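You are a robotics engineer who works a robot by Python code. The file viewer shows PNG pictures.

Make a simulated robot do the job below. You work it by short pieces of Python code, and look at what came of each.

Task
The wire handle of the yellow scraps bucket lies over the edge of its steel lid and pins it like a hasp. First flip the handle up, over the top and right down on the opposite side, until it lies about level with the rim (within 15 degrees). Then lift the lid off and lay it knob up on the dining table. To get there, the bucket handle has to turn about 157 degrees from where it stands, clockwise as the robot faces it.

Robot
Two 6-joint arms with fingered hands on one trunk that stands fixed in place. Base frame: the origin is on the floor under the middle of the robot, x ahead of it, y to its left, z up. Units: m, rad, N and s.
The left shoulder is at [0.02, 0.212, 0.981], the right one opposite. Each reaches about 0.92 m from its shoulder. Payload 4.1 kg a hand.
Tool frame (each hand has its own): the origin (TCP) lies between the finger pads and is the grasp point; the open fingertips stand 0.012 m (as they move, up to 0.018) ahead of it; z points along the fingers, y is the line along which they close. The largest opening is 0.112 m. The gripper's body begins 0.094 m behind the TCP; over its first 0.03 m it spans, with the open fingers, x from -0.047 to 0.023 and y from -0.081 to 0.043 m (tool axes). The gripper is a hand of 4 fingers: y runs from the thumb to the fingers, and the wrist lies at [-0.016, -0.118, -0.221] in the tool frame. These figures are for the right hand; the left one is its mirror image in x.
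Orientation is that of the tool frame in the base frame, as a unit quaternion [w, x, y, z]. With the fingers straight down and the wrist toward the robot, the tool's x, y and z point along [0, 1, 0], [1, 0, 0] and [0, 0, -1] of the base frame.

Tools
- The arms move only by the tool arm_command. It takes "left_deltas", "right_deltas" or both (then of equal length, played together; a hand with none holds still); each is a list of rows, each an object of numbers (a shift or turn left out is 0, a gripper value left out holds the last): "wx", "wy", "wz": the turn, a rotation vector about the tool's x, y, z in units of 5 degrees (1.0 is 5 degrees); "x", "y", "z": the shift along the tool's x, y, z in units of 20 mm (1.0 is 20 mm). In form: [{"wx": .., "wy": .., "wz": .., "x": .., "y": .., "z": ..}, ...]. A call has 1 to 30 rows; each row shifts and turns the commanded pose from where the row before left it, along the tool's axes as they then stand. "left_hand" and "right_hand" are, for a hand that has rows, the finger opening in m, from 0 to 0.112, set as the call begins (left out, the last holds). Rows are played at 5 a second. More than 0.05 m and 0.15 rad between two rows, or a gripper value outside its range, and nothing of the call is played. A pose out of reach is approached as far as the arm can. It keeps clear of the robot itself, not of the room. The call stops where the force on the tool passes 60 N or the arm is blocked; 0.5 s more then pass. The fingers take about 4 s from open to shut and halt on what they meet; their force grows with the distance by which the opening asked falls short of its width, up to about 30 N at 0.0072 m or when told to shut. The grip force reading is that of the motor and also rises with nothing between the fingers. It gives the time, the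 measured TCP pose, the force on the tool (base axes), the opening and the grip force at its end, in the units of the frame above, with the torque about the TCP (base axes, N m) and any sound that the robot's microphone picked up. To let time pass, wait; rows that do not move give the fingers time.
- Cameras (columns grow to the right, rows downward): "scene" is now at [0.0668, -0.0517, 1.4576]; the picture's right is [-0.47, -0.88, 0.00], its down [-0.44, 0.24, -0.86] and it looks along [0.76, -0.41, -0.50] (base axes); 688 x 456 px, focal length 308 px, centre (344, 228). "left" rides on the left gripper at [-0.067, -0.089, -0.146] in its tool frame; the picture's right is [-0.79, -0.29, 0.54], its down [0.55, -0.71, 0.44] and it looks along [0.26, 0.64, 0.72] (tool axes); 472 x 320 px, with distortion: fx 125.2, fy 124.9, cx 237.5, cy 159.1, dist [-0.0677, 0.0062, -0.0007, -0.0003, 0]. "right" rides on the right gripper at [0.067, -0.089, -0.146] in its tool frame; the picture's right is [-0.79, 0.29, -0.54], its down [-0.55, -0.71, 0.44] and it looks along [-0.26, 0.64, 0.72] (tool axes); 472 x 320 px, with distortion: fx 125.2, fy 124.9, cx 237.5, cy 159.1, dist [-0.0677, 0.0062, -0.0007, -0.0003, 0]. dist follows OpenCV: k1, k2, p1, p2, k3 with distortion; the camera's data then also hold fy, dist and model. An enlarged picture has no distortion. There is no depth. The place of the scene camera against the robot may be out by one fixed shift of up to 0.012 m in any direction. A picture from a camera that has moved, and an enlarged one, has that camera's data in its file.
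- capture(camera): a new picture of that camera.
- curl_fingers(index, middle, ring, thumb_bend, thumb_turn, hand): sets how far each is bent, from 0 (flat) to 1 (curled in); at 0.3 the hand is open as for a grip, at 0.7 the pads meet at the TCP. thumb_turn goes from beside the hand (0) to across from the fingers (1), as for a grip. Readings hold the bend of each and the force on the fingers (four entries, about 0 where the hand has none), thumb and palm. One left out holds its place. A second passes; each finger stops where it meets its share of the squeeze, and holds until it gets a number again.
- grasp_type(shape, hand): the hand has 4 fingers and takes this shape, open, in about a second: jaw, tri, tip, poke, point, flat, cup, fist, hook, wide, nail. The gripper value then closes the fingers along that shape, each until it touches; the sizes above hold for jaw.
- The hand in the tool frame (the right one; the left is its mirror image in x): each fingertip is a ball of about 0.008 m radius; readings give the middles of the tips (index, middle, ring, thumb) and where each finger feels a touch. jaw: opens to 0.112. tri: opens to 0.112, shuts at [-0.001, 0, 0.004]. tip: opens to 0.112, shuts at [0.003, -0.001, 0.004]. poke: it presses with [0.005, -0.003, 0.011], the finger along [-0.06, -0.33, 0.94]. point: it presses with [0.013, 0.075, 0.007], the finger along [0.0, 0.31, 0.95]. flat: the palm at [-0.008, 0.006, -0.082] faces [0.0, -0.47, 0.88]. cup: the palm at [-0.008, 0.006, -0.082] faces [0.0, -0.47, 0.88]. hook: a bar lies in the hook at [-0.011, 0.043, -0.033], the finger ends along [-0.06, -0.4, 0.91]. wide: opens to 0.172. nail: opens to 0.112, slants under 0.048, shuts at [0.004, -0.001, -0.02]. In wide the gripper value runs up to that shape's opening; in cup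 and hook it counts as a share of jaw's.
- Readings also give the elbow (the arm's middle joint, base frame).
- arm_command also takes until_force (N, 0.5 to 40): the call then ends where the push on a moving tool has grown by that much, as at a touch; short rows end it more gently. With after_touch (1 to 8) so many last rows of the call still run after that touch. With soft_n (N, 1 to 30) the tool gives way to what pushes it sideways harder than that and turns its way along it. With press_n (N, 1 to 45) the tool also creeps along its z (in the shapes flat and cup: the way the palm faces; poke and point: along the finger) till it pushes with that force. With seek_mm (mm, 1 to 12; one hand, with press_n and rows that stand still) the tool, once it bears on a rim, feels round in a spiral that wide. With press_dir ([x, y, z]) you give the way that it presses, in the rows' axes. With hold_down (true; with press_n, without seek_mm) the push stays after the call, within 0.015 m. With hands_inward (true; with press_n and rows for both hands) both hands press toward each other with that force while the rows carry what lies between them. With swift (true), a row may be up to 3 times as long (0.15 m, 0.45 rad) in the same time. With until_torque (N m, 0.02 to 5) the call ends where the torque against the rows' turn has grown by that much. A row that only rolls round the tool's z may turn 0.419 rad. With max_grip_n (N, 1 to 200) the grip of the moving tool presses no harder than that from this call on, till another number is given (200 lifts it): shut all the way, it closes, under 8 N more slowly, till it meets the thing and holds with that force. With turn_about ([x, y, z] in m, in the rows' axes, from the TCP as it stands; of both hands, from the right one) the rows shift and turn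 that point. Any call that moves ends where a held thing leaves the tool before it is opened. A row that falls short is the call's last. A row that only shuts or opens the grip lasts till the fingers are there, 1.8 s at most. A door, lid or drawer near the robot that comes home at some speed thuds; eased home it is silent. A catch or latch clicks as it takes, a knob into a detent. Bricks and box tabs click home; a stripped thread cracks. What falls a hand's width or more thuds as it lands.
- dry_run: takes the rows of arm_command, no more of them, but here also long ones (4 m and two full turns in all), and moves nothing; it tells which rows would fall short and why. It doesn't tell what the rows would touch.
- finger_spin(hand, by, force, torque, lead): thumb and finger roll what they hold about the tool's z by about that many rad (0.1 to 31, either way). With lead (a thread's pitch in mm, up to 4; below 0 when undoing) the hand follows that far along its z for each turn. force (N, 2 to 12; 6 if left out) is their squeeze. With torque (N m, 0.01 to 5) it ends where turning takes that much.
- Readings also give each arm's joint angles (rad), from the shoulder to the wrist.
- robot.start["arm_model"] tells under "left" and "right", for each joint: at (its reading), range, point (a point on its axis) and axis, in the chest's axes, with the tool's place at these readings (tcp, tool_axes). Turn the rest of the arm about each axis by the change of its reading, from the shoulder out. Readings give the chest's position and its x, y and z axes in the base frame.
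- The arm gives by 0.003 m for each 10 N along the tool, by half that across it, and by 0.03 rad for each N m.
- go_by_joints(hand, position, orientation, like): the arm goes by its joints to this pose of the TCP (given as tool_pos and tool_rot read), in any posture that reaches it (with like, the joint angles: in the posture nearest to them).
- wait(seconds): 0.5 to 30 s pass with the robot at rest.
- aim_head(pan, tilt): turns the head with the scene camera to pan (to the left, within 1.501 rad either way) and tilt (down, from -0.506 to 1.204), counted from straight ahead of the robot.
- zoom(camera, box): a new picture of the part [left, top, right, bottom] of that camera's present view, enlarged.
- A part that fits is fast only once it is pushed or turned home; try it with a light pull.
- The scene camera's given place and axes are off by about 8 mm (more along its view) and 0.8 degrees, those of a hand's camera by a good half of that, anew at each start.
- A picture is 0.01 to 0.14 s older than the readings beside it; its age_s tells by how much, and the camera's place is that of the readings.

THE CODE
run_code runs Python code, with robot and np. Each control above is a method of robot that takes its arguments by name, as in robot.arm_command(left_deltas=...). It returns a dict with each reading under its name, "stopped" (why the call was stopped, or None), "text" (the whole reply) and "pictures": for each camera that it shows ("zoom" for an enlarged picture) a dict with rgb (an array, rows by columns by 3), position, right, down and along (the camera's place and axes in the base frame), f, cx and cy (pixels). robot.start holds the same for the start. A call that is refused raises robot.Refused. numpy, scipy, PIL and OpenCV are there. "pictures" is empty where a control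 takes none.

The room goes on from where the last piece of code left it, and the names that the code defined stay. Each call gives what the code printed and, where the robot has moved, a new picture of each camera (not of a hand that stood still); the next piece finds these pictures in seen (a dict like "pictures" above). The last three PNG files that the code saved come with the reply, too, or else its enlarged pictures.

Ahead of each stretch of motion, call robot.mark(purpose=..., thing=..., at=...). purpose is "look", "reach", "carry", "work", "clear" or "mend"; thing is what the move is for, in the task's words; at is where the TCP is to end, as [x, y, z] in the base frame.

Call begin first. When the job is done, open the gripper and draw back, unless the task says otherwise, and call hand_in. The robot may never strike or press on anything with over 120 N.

Request:
begin()

```text
The code runs in /workdir/runs/start0.
time: 0.0
left_tool_pos: [0.3207, 0.0118, 1.234]
left_tool_rot: [0.0, 0.839, 0.544, -0.001]
left_force: [0.5, -0.1, 0.5]
left_torque: [-0.01, 0.0, -0.01]
left_grip_width: 0.1117
left_gripper_force: 0.0
left_shape: jaw
left_bend: [0.3, 0.3, 0.3, 0.3, 0.97]
left_finger forces: [0.0, 0.1, 0.1, 0.0, 0.0, 0.0]
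left_fingertips: [[-0.0119, 0.0629, 0.0033], [0.0106, 0.0644, 0.0045], [0.0344, 0.0633, 0.0002], [0.0, -0.0642, 0.0025]]
left_joint angles: [-1.119, 0.068, 0.0, 1.639, -0.569, 1.251, 0.724]
left_elbow: [0.0467, 0.287, 1.3438]
right_tool_pos: [0.3059, -0.3474, 1.2865]
right_tool_rot: [0.0, 0.84, 0.543, -0.001]
right_force: [0.0, 0.1, -0.1]
right_torque: [-0.01, 0.0, 0.02]
right_grip_width: 0.1118
right_gripper_force: 0.1
right_shape: jaw
right_bend: [0.3, 0.3, 0.3, 0.3, 0.97]
right_finger forces: [0.0, 0.0, 0.1, 0.1, 0.0, 0.0]
right_fingertips: [[0.0117, 0.063, 0.0037], [-0.0104, 0.0633, 0.0046], [-0.0333, 0.0639, -0.0006], [-0.0001, -0.0644, 0.0018]]
right_joint angles: [-0.675, -0.253, 0.0, 1.527, -0.834, 1.658, 0.819]
right_elbow: [-0.0226, -0.3726, 1.3153]
chest position: [-0.0008, 0.0005, 0.981]
chest axes: [[1.0, 0.0, 0.0], [0.0, 1.0, 0.0], [0.0, 0.0, 1.0]]
head pan, tilt: [-0.49, 0.527]
at 0 s; pictures: scene, right, left
```

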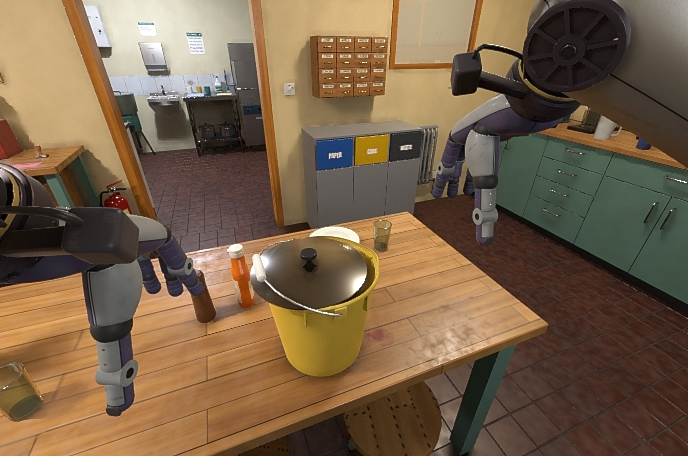

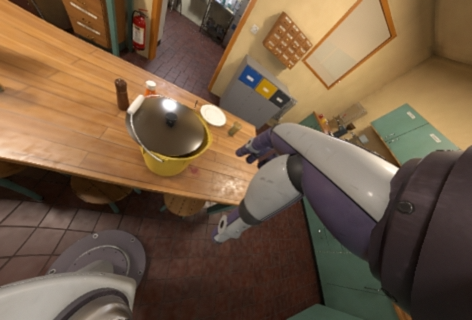

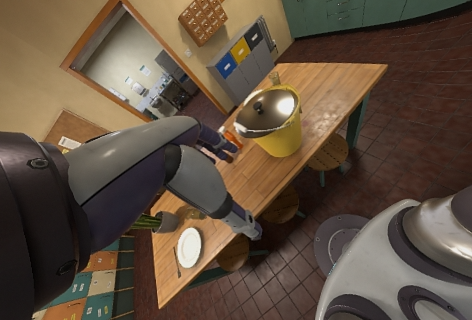

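```python
import numpy as np, json
from PIL import Image
S=robot.start
print(S.keys())
for k,v in S['pictures'].items():
    print(k,{a:(b if a!='rgb' else b.shape) for a,b in v.items()})
print(S['arm_model'])
z=robot.zoom(camera='scene',box=[230,215,400,385])
z0=z['pictures']['zoom']
print({a:(b if a!='rgb' else b.shape) for a,b in z0.items()})
Image.fromarray(z0['rgb']).save('z0.png')
z=robot.zoom(camera='right',box=[115,80,225,190]); z1=z['pictures']['zoom'];Image.fromarray(z1['rgb']).save('z1.png')
print({a:(b if a!='rgb' else b.shape) for a,b in z1.items()})
z=robot.zoom(camera='left',box=[220,70,320,170]); z2=z['pictures']['zoom'];Image.fromarray(z2['rgb']).save('z2.png')
print({a:(b if a!='rgb' else b.shape) for a,b in z2.items()})
```

```text
dict_keys(['stopped', 'text', 'time', 'left_tool_pos', 'left_tool_rot', 'left_force', 'left_torque', 'left_grip_width', 'left_gripper_force', 'left_shape', 'left_bend', 'left_finger forces', 'left_fingertips', 'left_joint angles', 'left_elbow', 'right_tool_pos', 'right_tool_rot', 'right_force', 'right_torque', 'right_grip_width', 'right_gripper_force', 'right_shape', 'right_bend', 'right_finger forces', 'right_fingertips', 'right_joint angles', 'right_elbow', 'chest position', 'chest axes', 'head pan, tilt', 'pictures', 'arm_model'])
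scene {'position': array([ 0.0668, -0.0517,  1.4576]), 'right': array([-0.4714, -0.8819,  0.    ]), 'down': array([-0.4442,  0.2374, -0.8639]), 'along': array([ 0.7619, -0.4072, -0.5036]), 'f': 308.1, 'cx': 344.0, 'cy': 228.0, 'age_s': 0.112, 'rgb': (456, 688, 3)}
right {'position': array([ 0.2515, -0.2509,  1.4334]), 'right': array([-0.0635, -0.8403,  0.5383]), 'down': array([-0.875 , -0.2125, -0.435 ]), 'along': array([ 0.48  , -0.4987, -0.7218]), 'f': 125.2, 'cx': 237.5, 'cy': 159.1, 'fy': 124.9, 'dist': array([-0.0677,  0.0062, -0.0007, -0.0003,  0.    ]), 'model': 'radial', 'age_s': 0.117, 'rgb': (320, 472, 3)}
left {'position': array([ 0.2138, -0.0117,  1.3818]), 'right': array([-0.5861, -0.605 , -0.5389]), 'down': array([-0.4209,  0.7957, -0.4356]), 'along': array([ 0.6924, -0.0286, -0.721 ]), 'f': 125.2, 'cx': 237.5, 'cy': 159.1, 'fy': 124.9, 'dist': array([-0.0677,  0.0062, -0.0007, -0.0003,  0.    ]), 'model': 'radial', 'age_s': 0.139, 'rgb': (320, 472, 3)}
{'left': {'at': [-1.11911, 0.06824, 0.0, 1.63886, -0.56968, 1.25192, 0.72379], 'range': [[-2.25147, 2.25147], [-1.46608, 2.05949], [0.0, 0.0], [0.03491, 2.56563], [-2.86234, 2.86234], [-2.00713, 2.00713], [-3.00197, 3.00197]], 'point': [[0.02, 0.1566, -0.1514], [0.02, 0.2119, 0.0], [0.0233, 0.2437, 0.107], [0.0469, 0.2863, 0.3655], [0.0879, 0.215, 0.4169], [0.2199, 0.0755, 0.4758], [0.2583, 0.0582, 0.4199]], 'axis': [[0.0, 0.3429, 0.9394], [0.8998, 0.41, -0.1497], [0.0, 0.0, 0.0], [0.8998, 0.41, -0.1497], [-0.4324, 0.884, -0.178], [0.7897, 0.4665, 0.3985], [-0.5489, 0.2469, 0.7986]], 'slides': [False, False, False, False, False, False, False], 'tcp': [0.3209, 0.0119, 0.2544], 'tool_axes': [[0.4102, 0.912, 0.0], [0.912, -0.4102, 0.0], [0.0, 0.0, -1.0]]}, 'right': {'at': [-0.67614, -0.25342, 0.0, 1.52804, -0.83409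, 1.65841, 0.81908], 'range': [[-2.25147, 2.25147], [-1.46608, 2.05949], [0.0, 0.0], [0.03491, 2.56563], [-2.86234, 2.86234], [-2.00713, 2.00713], [-3.00197, 3.00197]], 'point': [[0.02, -0.1566, -0.1514], [0.02, -0.2119, 0.0], [-0.0018, -0.2654, 0.0955], [-0.0254, -0.3728, 0.3346], [0.0334, -0.3494, 0.408], [0.1916, -0.3151, 0.5271], [0.23, -0.3324, 0.4712]], 'axis': [[0.0, 0.3429, -0.9394], [-0.6258, 0.7327, 0.2675], [0.0, 0.0, 0.0], [-0.6258, 0.7327, 0.2675], [0.746, 0.4621, 0.4795], [-0.2518, 0.8623, -0.4394], [0.5489, -0.2467, -0.7987]], 'slides': [False, False, False, False, False, False, False], 'tcp': [0.3062, -0.3485, 0.3057], 'tool_axes': [[0.4103, 0.9119, 0.0003], [0.912, -0.4103, 0.0], [0.0001, 0.0003, -1.0]]}}
{'position': array([ 0.0668, -0.0517,  1.4576]), 'right': array([-0.4714, -0.8819,  0.    ]), 'down': array([-0.4442,  0.2374, -0.8639]), 'along': array([ 0.7619, -0.4072, -0.5036]), 'f': 826.5, 'cx': 421.8, 'cy': 34.9, 'age_s': 0.112, 'rgb': (456, 688, 3)}
{'position': array([ 0.2515, -0.2509,  1.4334]), 'right': array([-0.0635, -0.8403,  0.5383]), 'down': array([-0.875 , -0.2125, -0.435 ]), 'along': array([ 0.48  , -0.4987, -0.7218]), 'f': 330.7, 'cx': 430.9, 'cy': 230.5, 'age_s': 0.117, 'rgb': (319, 472, 3)}
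{'position': array([ 0.2138, -0.0117,  1.3818]), 'right': array([-0.5861, -0.605 , -0.5389]), 'down': array([-0.4209,  0.7957, -0.4356]), 'along': array([ 0.6924, -0.0286, -0.721 ]), 'f': 373.6, 'cx': 131.1, 'cy': 284.9, 'age_s': 0.139, 'rgb': (319, 472, 3)}
at 0 s; pictures: z0.png, z1.png, z2.png
```

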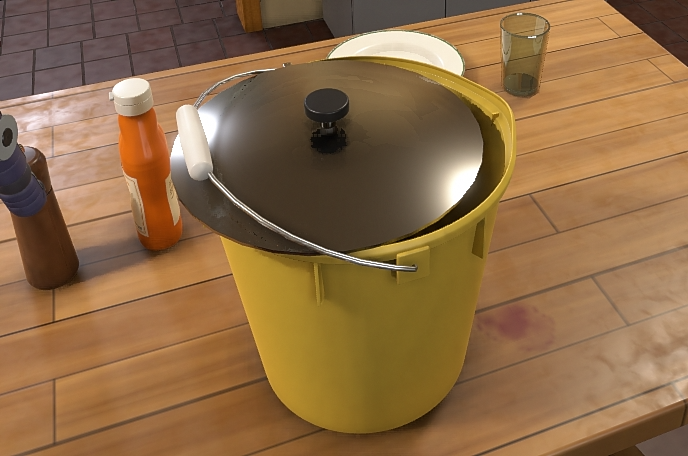

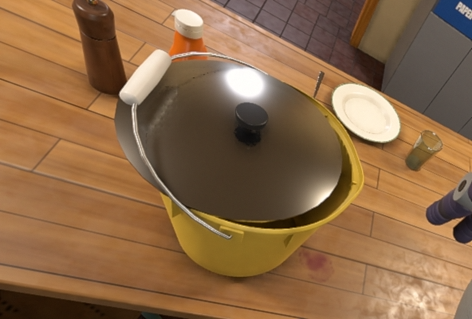

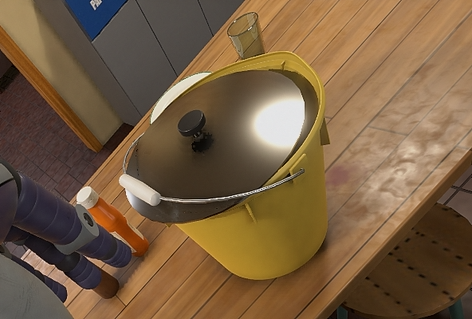

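```python
def Z(cam,box,name):
    z=robot.zoom(camera=cam,box=box)['pictures']['zoom']
    Image.fromarray(z['rgb']).save(name+'.png'); return z
za=Z('scene',[245,228,335,288],'za')
zb=Z('scene',[290,275,380,335],'zb')
zc=Z('scene',[300,225,390,285],'zc')
for z in (za,zb,zc): print(z['f'],z['cx'],z['cy'],z['rgb'].shape)
```

```text
2341.6 754.4 0.0 (456, 688, 3)
2341.6 412.4 -357.2 (456, 688, 3)
2341.6 336.4 22.8 (456, 688, 3)
at 0 s; pictures: za.png, zb.png, zc.png
```

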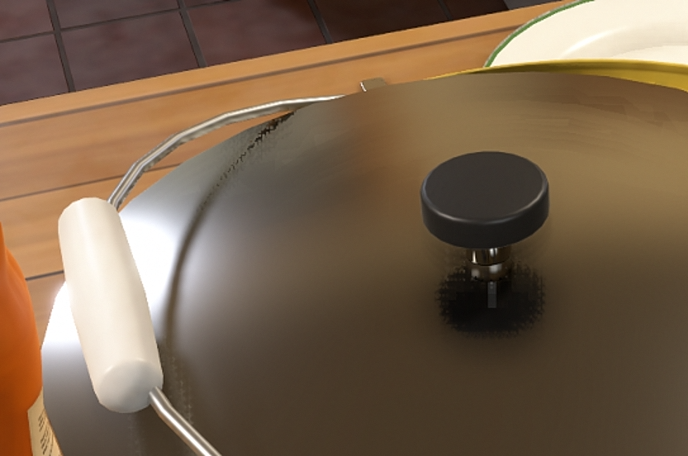

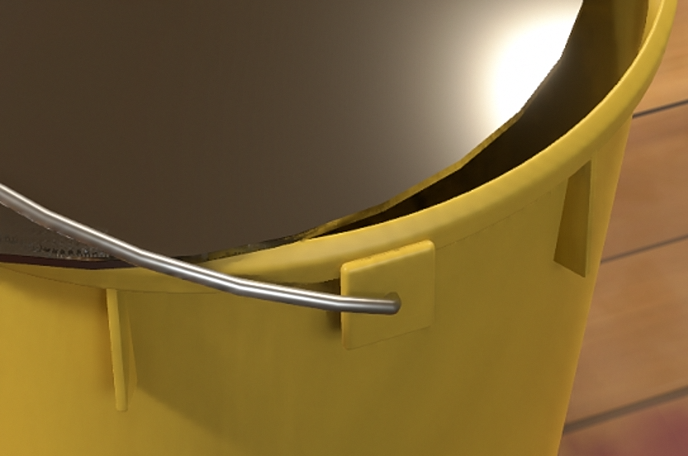

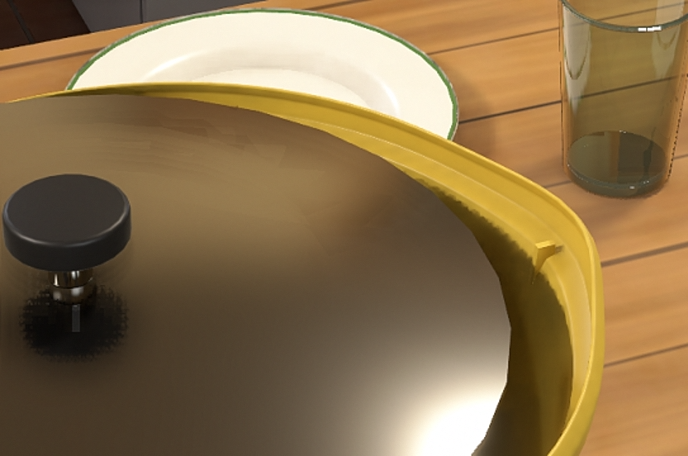

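```python
def ZZ(cam,box,name,s=2):
    z=robot.zoom(camera=cam,box=box)['pictures']['zoom']
    im=Image.fromarray(z['rgb']); im=im.resize((im.width*s,im.height*s),Image.LANCZOS); im.save(name+'.png')
    z=dict(z); z['rgb']=np.array(im); z['f']*=s; z['cx']=(z['cx'])*s; z['cy']=(z['cy'])*s
    return z
zr=ZZ('right',[118,90,220,168],'zr')
zl=ZZ('left',[224,80,310,142],'zl')
for z in (zr,zl): print(z['f'],z['cx'],z['cy'],z['rgb'].shape, z.get('fy'))
```

```text
938.8 1026.4 565.4 (638, 944, 3) None
1204.8 170.8 802.8 (638, 944, 3) None
at 0 s; pictures: zr.png, zl.png
```

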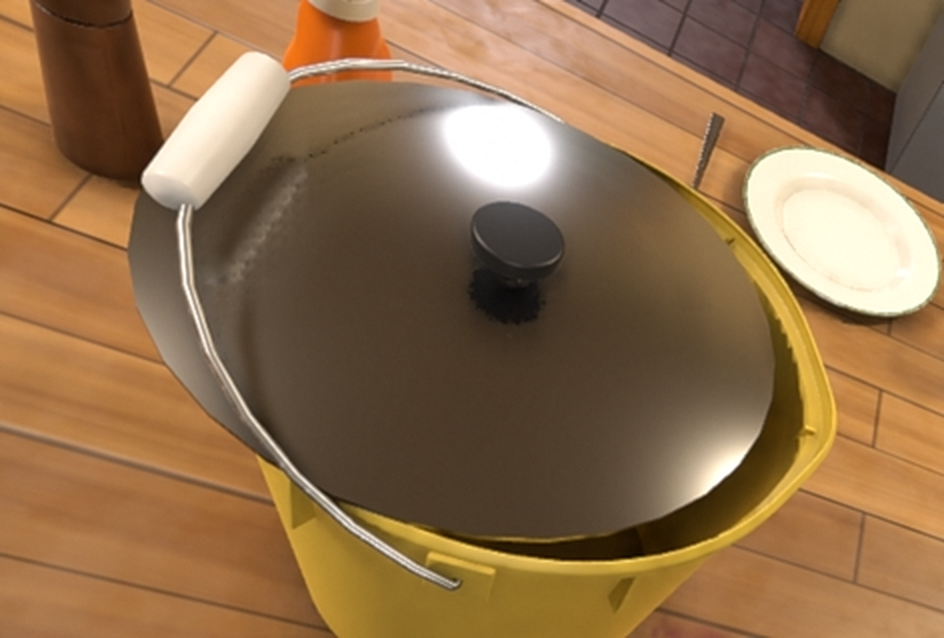

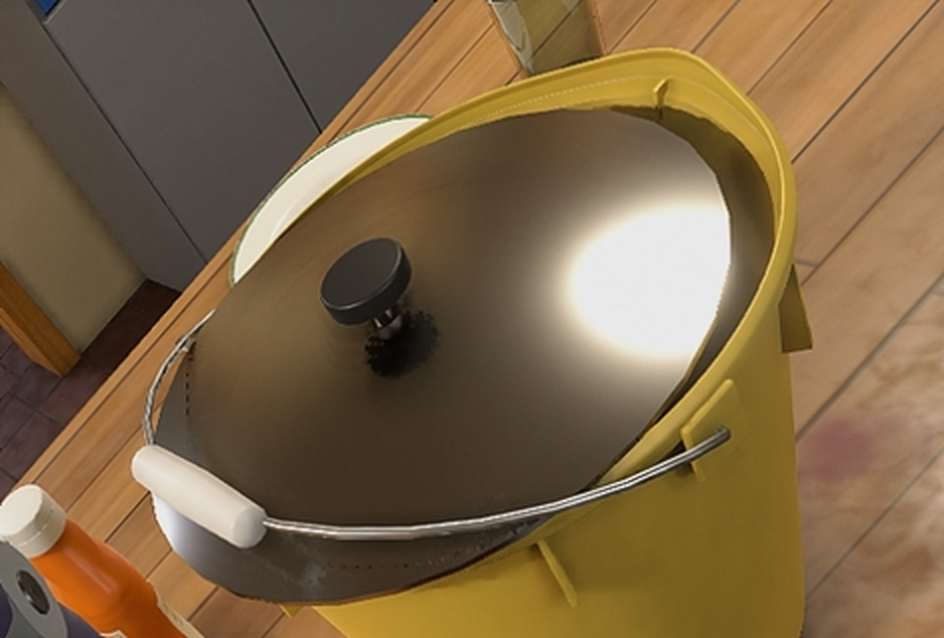

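```python
def ray(z,u,v):
    d=z['along']+z['right']*(u-z['cx'])/z['f']+z['down']*(v-z['cy'])/z['f']
    return np.array(z['position']),d/np.linalg.norm(d)
def tri(obs):
    A=np.zeros((3,3));b=np.zeros(3);R=[]
    for z,u,v in obs:
        p,d=ray(z,u,v);M=np.eye(3)-np.outer(d,d);A+=M;b+=M@p;R.append((p,M))
    x=np.linalg.solve(A,b)
    return x,[round(float(np.linalg.norm(M@(x-p))),4) for p,M in R]
def proj(z,P):
    q=np.asarray(P)-z['position'];a=q@z['along']
    return np.stack([z['cx']+z['f']*(q@z['right'])/a,z['cy']+z['f']*(q@z['down'])/a],-1)
def onz(z,u,v,h):
    p,d=ray(z,u,v);return p+d*(h-p[2])/d[2]
np.set_printoptions(precision=4,suppress=True)
pts={'knob':[(za,485,186),(zr,518,233),(zl,363,273)],
'pivot':[(zb,395,303),(zr,457,583),(zl,724,433)],
'gnear':[(za,153,393),(zr,185,206),(zl,266,521)],
'gfar':[(za,113,205),(zr,290,77),(zl,150,445)],
'rib':[(zc,545,247),(zr,808,432),(zl,662,88)],
'ribL_bottom':[(zb,121,410),(zr,293,527),(zl,574,605)],
'ribR_bottom':[(zb,585,276),(zr,614,613),(zl,811,349)],
'ketchtop':[(z0,131,88),(z1,188,17),(z2,86,195)],
'stain':[(z0,515,325),(z1,316,264),(z2,337,176)],
'glassbottom':[(z0,521,85),(z1,416,161)],
'glasstop':[(z0,525,24),(z1,430,141),(z2,243,24)],
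'plate':[(z0,396,60),(z1,365,113)],
}
P={}
for k,o in pts.items():
    P[k],r=tri(o);print(k,P[k],r)
    if len(o)==3: print('    hands only',tri(o[1:]))
```

```text
knob [ 0.5854 -0.2392  1.0842] [0.0056, 0.0014, 0.0047]
    hands only (array([ 0.5848, -0.2377,  1.0884]), [0.0018, 0.0018])
pivot [ 0.4493 -0.2491  1.0178] [0.0043, 0.001, 0.0046]
    hands only (array([ 0.4483, -0.2477,  1.0239]), [0.002, 0.002])
gnear [ 0.5561 -0.1346  1.0711] [0.0051, 0.0009, 0.005]
    hands only (array([ 0.556 , -0.1336,  1.0746]), [0.0024, 0.0024])
gfar [ 0.6373 -0.1455  1.0759] [0.0057, 0.0015, 0.0069]
    hands only (array([ 0.638 , -0.1441,  1.0786]), [0.004, 0.004])
rib [ 0.5689 -0.392   1.0302] [0.0055, 0.001, 0.0051]
    hands only (array([ 0.5663, -0.3885,  1.0372]), [0.002, 0.002])
ribL_bottom [ 0.4801 -0.1847  0.9819] [0.0039, 0.0015, 0.0051]
    hands only (array([ 0.4791, -0.1839,  0.9872]), [0.003, 0.003])
ribR_bottom [ 0.4648 -0.3167  0.9815] [0.0046, 0.0012, 0.0045]
    hands only (array([ 0.4633, -0.3142,  0.9891]), [0.0016, 0.0016])
ketchtop [ 0.8257 -0.1175  0.9902] [0.0048, 0.0029, 0.002]
    hands only (array([ 0.8279, -0.1159,  0.991 ]), [0.0006, 0.0006])
stain [ 0.5366 -0.4081  0.7816] [0.0055, 0.0023, 0.0076]
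    hands only (array([ 0.5332, -0.4031,  0.7948]), [0.0044, 0.0044])
glassbottom [ 0.9501 -0.6937  0.7402] [0.0066, 0.0066]
glasstop [ 0.8675 -0.6323  0.91  ] [0.0078, 0.0038, 0.0046]
    hands only (array([ 0.8615, -0.6238,  0.9191]), [0.0007, 0.0007])
plate [ 0.9218 -0.4664  0.8672] [0.0031, 0.0031]
at 0 s; pictures: none, as the robot has not moved
```

```python
ta=ZZ('scene',[330,190,570,400],'ta',2)
tb=ZZ('left',[250,40,400,170],'tb',3)
tc=ZZ('right',[150,90,290,220],'tc',3)
```

```text
at 0 s; pictures: ta.png, tb.png, tc.png
```

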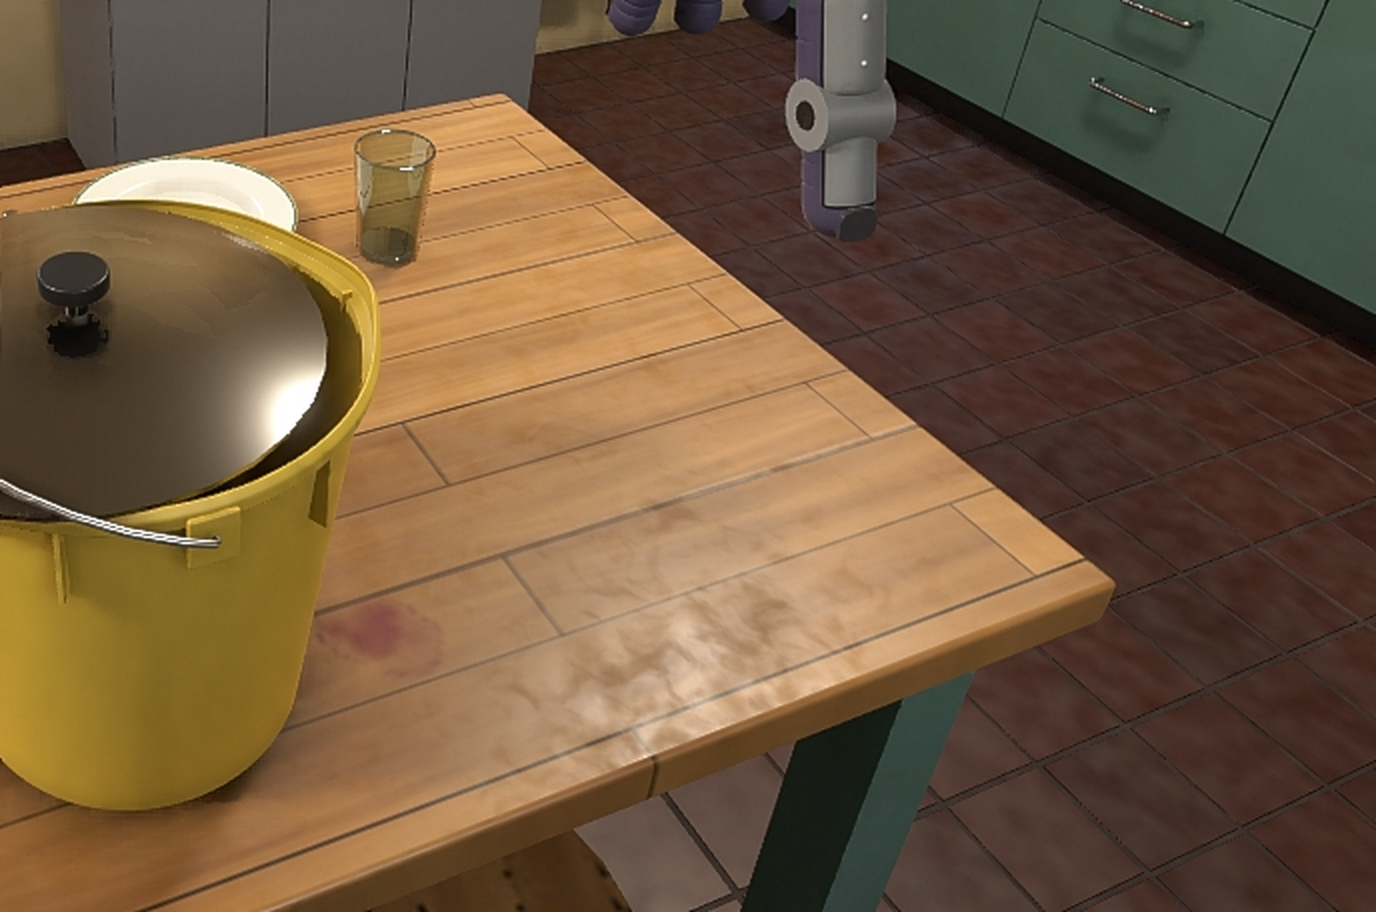

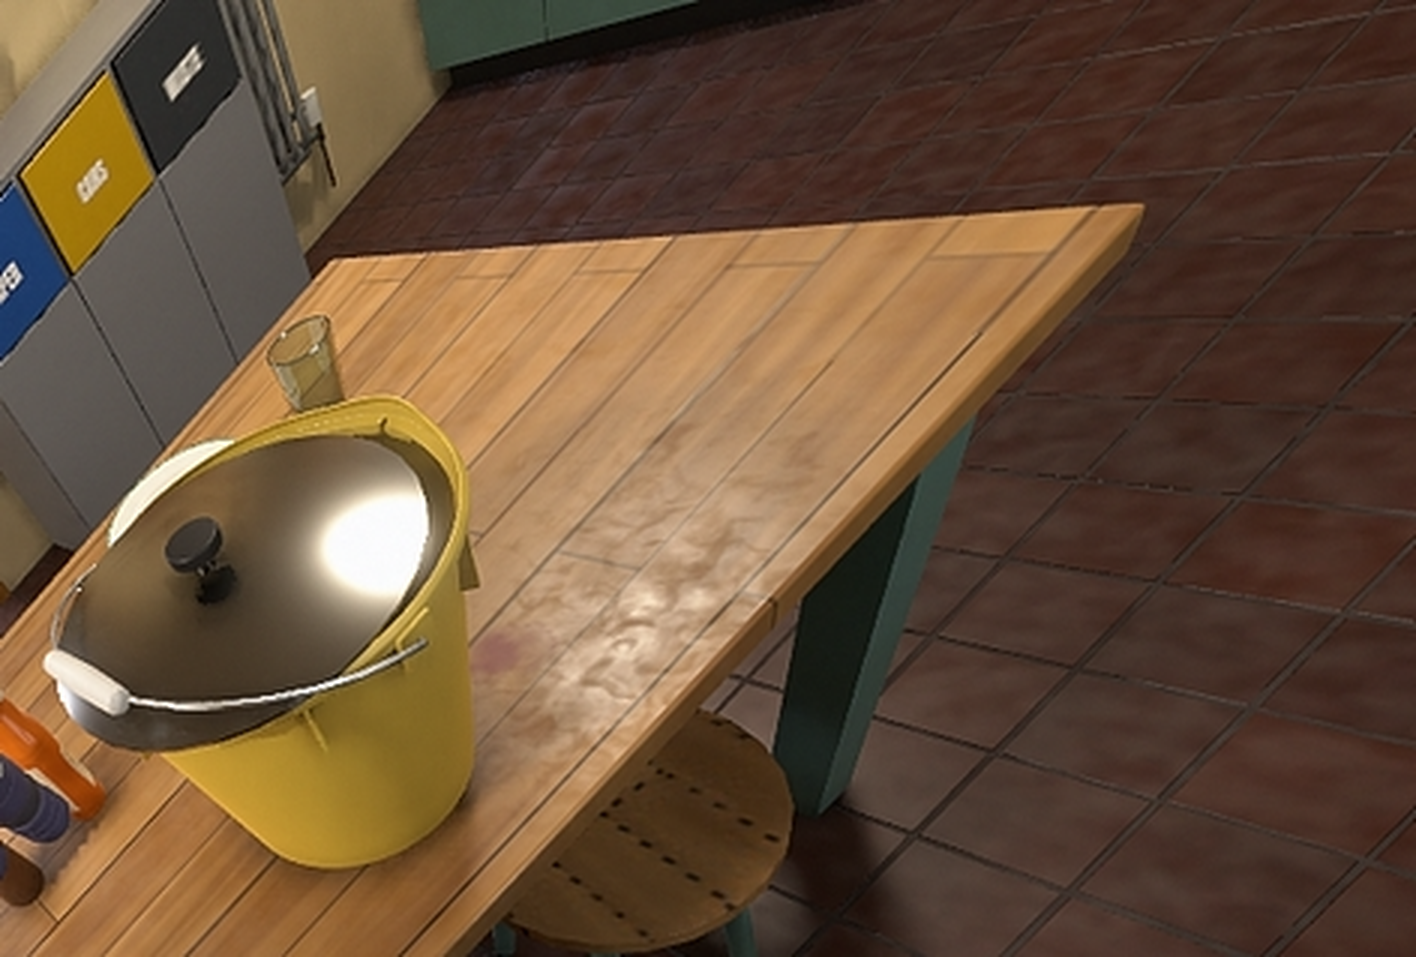

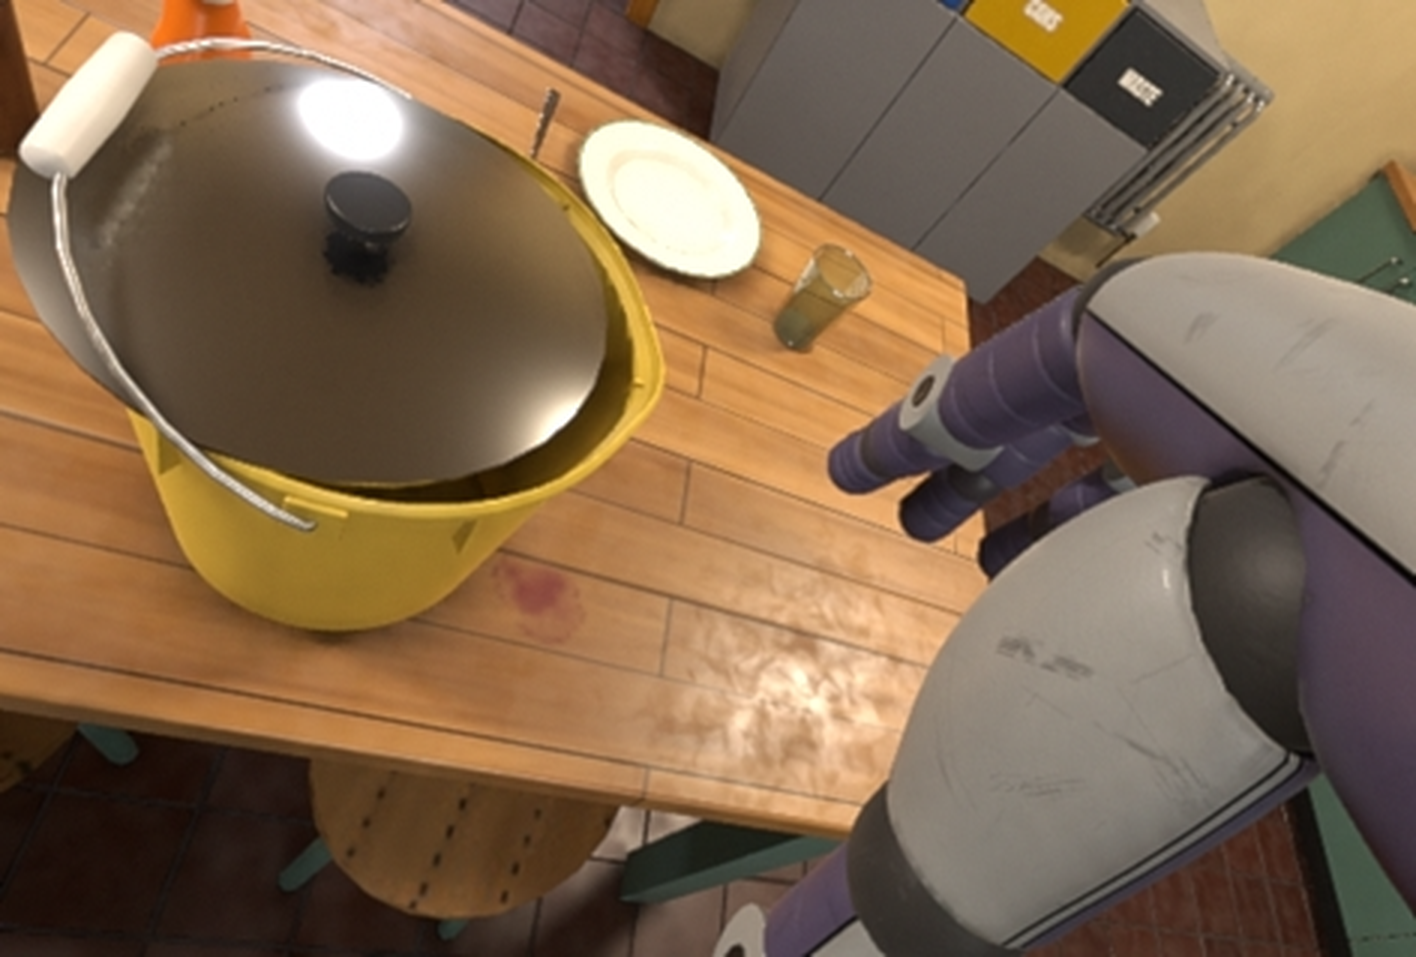

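```python
fa=ZZ('scene',[230,20,470,180],'fa',2)
fb=ZZ('left',[150,0,290,100],'fb',3)
fc=ZZ('right',[205,5,345,120],'fc',3)
```

```text
at 0 s; pictures: fa.png, fb.png, fc.png
```

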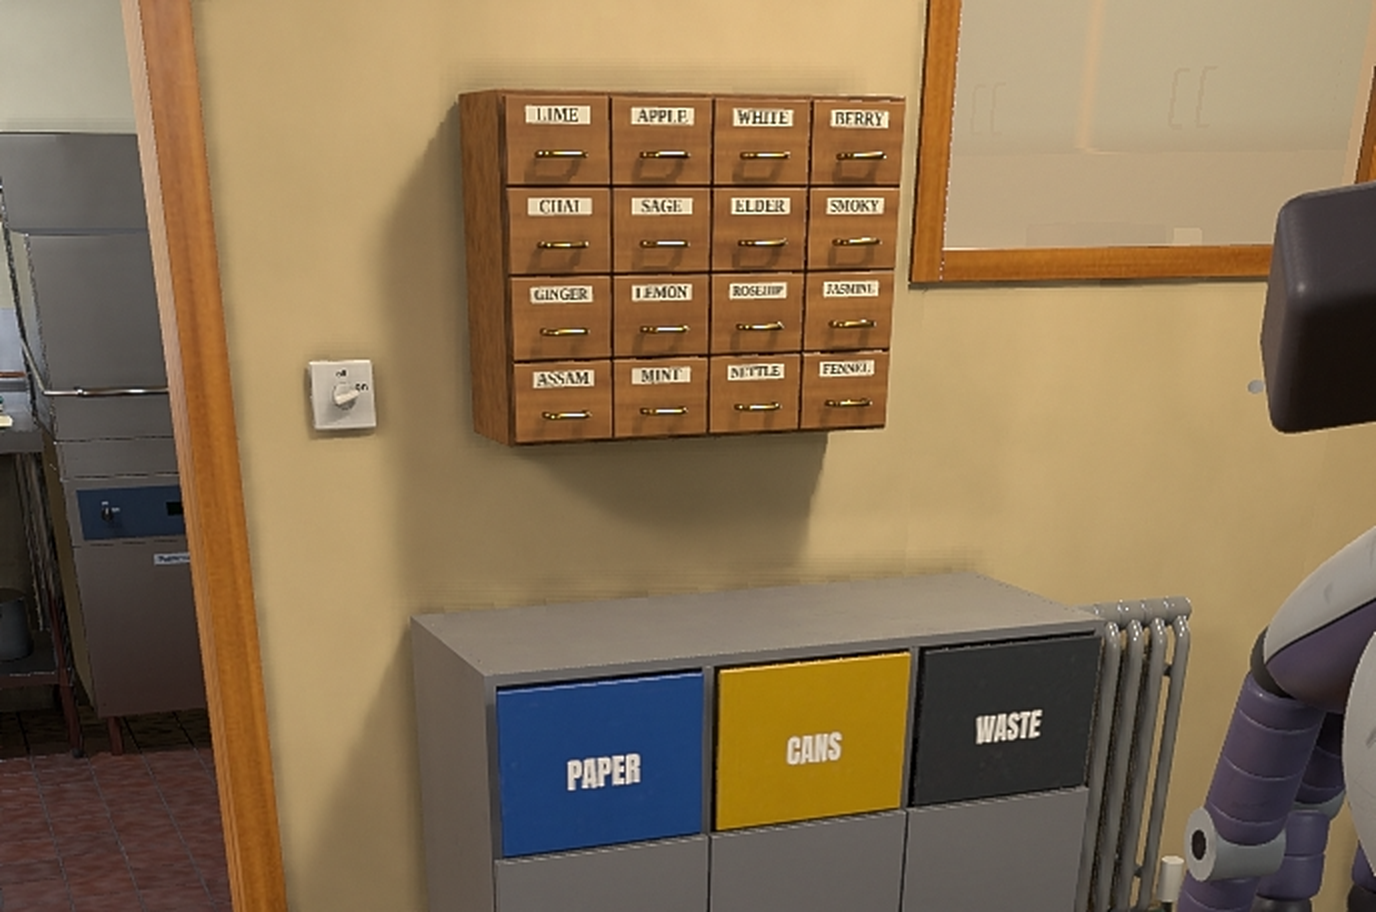

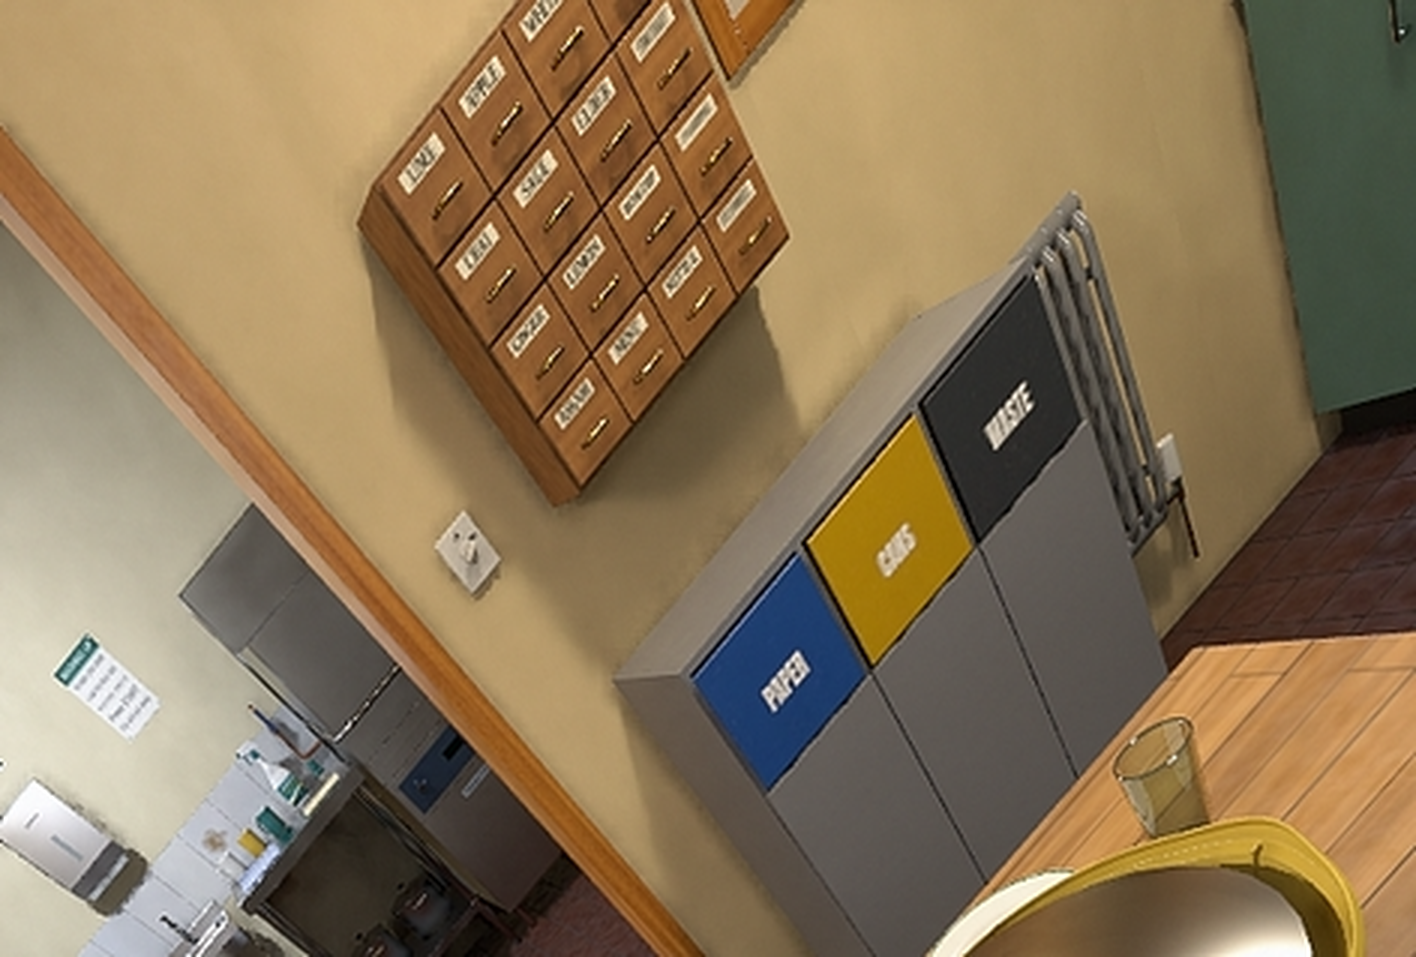

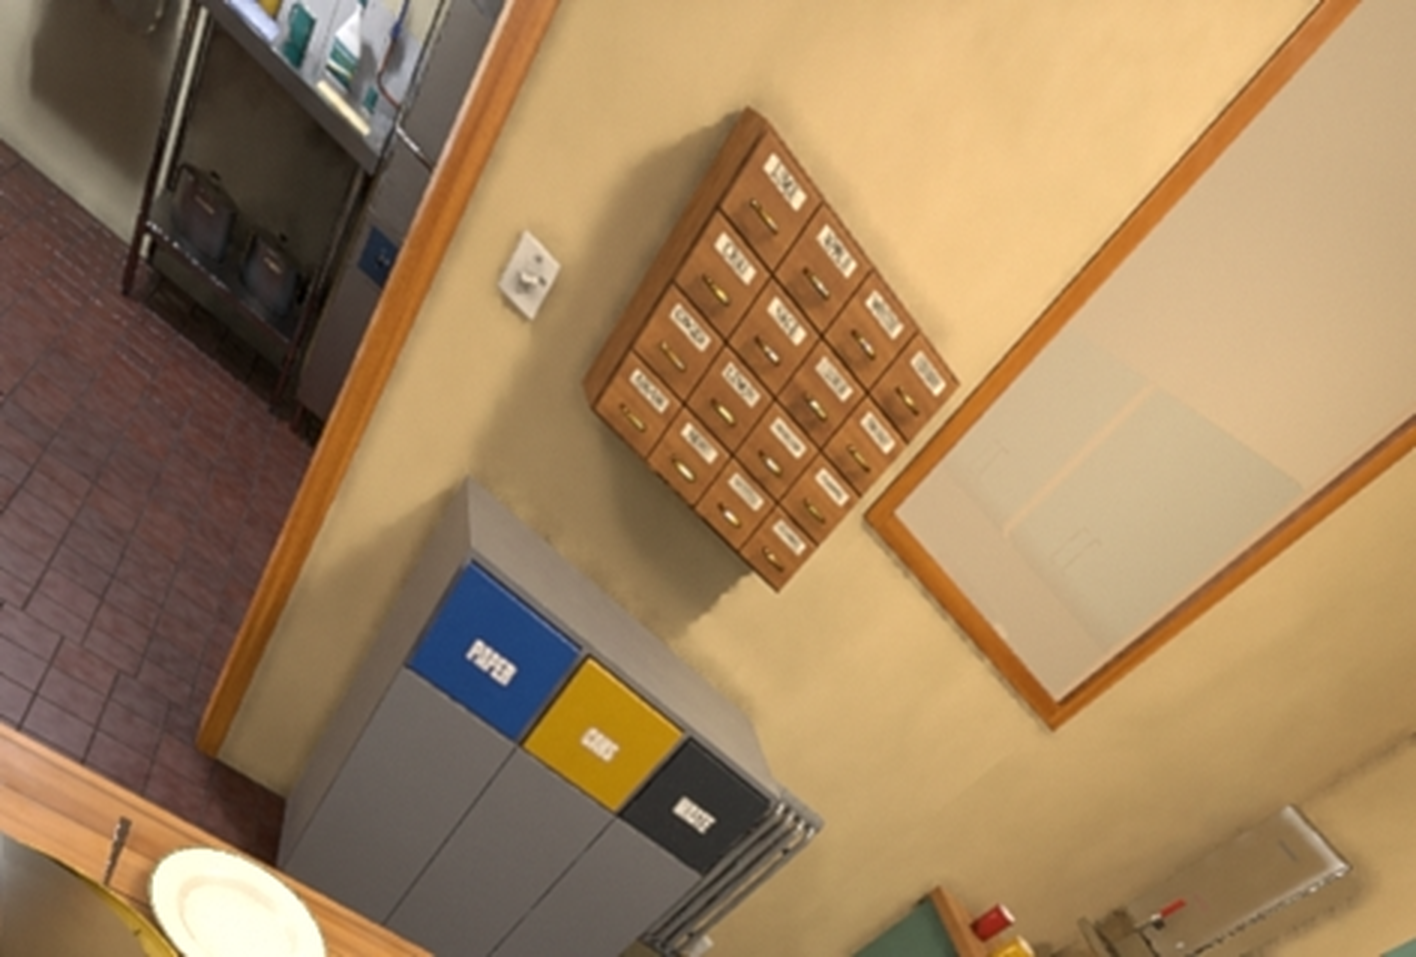

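```python
ga=ZZ('scene',[0,220,350,456],'ga',2)
gb=ZZ('left',[150,110,320,310],'gb',3)
gc=ZZ('right',[0,40,200,200],'gc',3)
```

```text
at 0 s; pictures: ga.png, gb.png, gc.png
```

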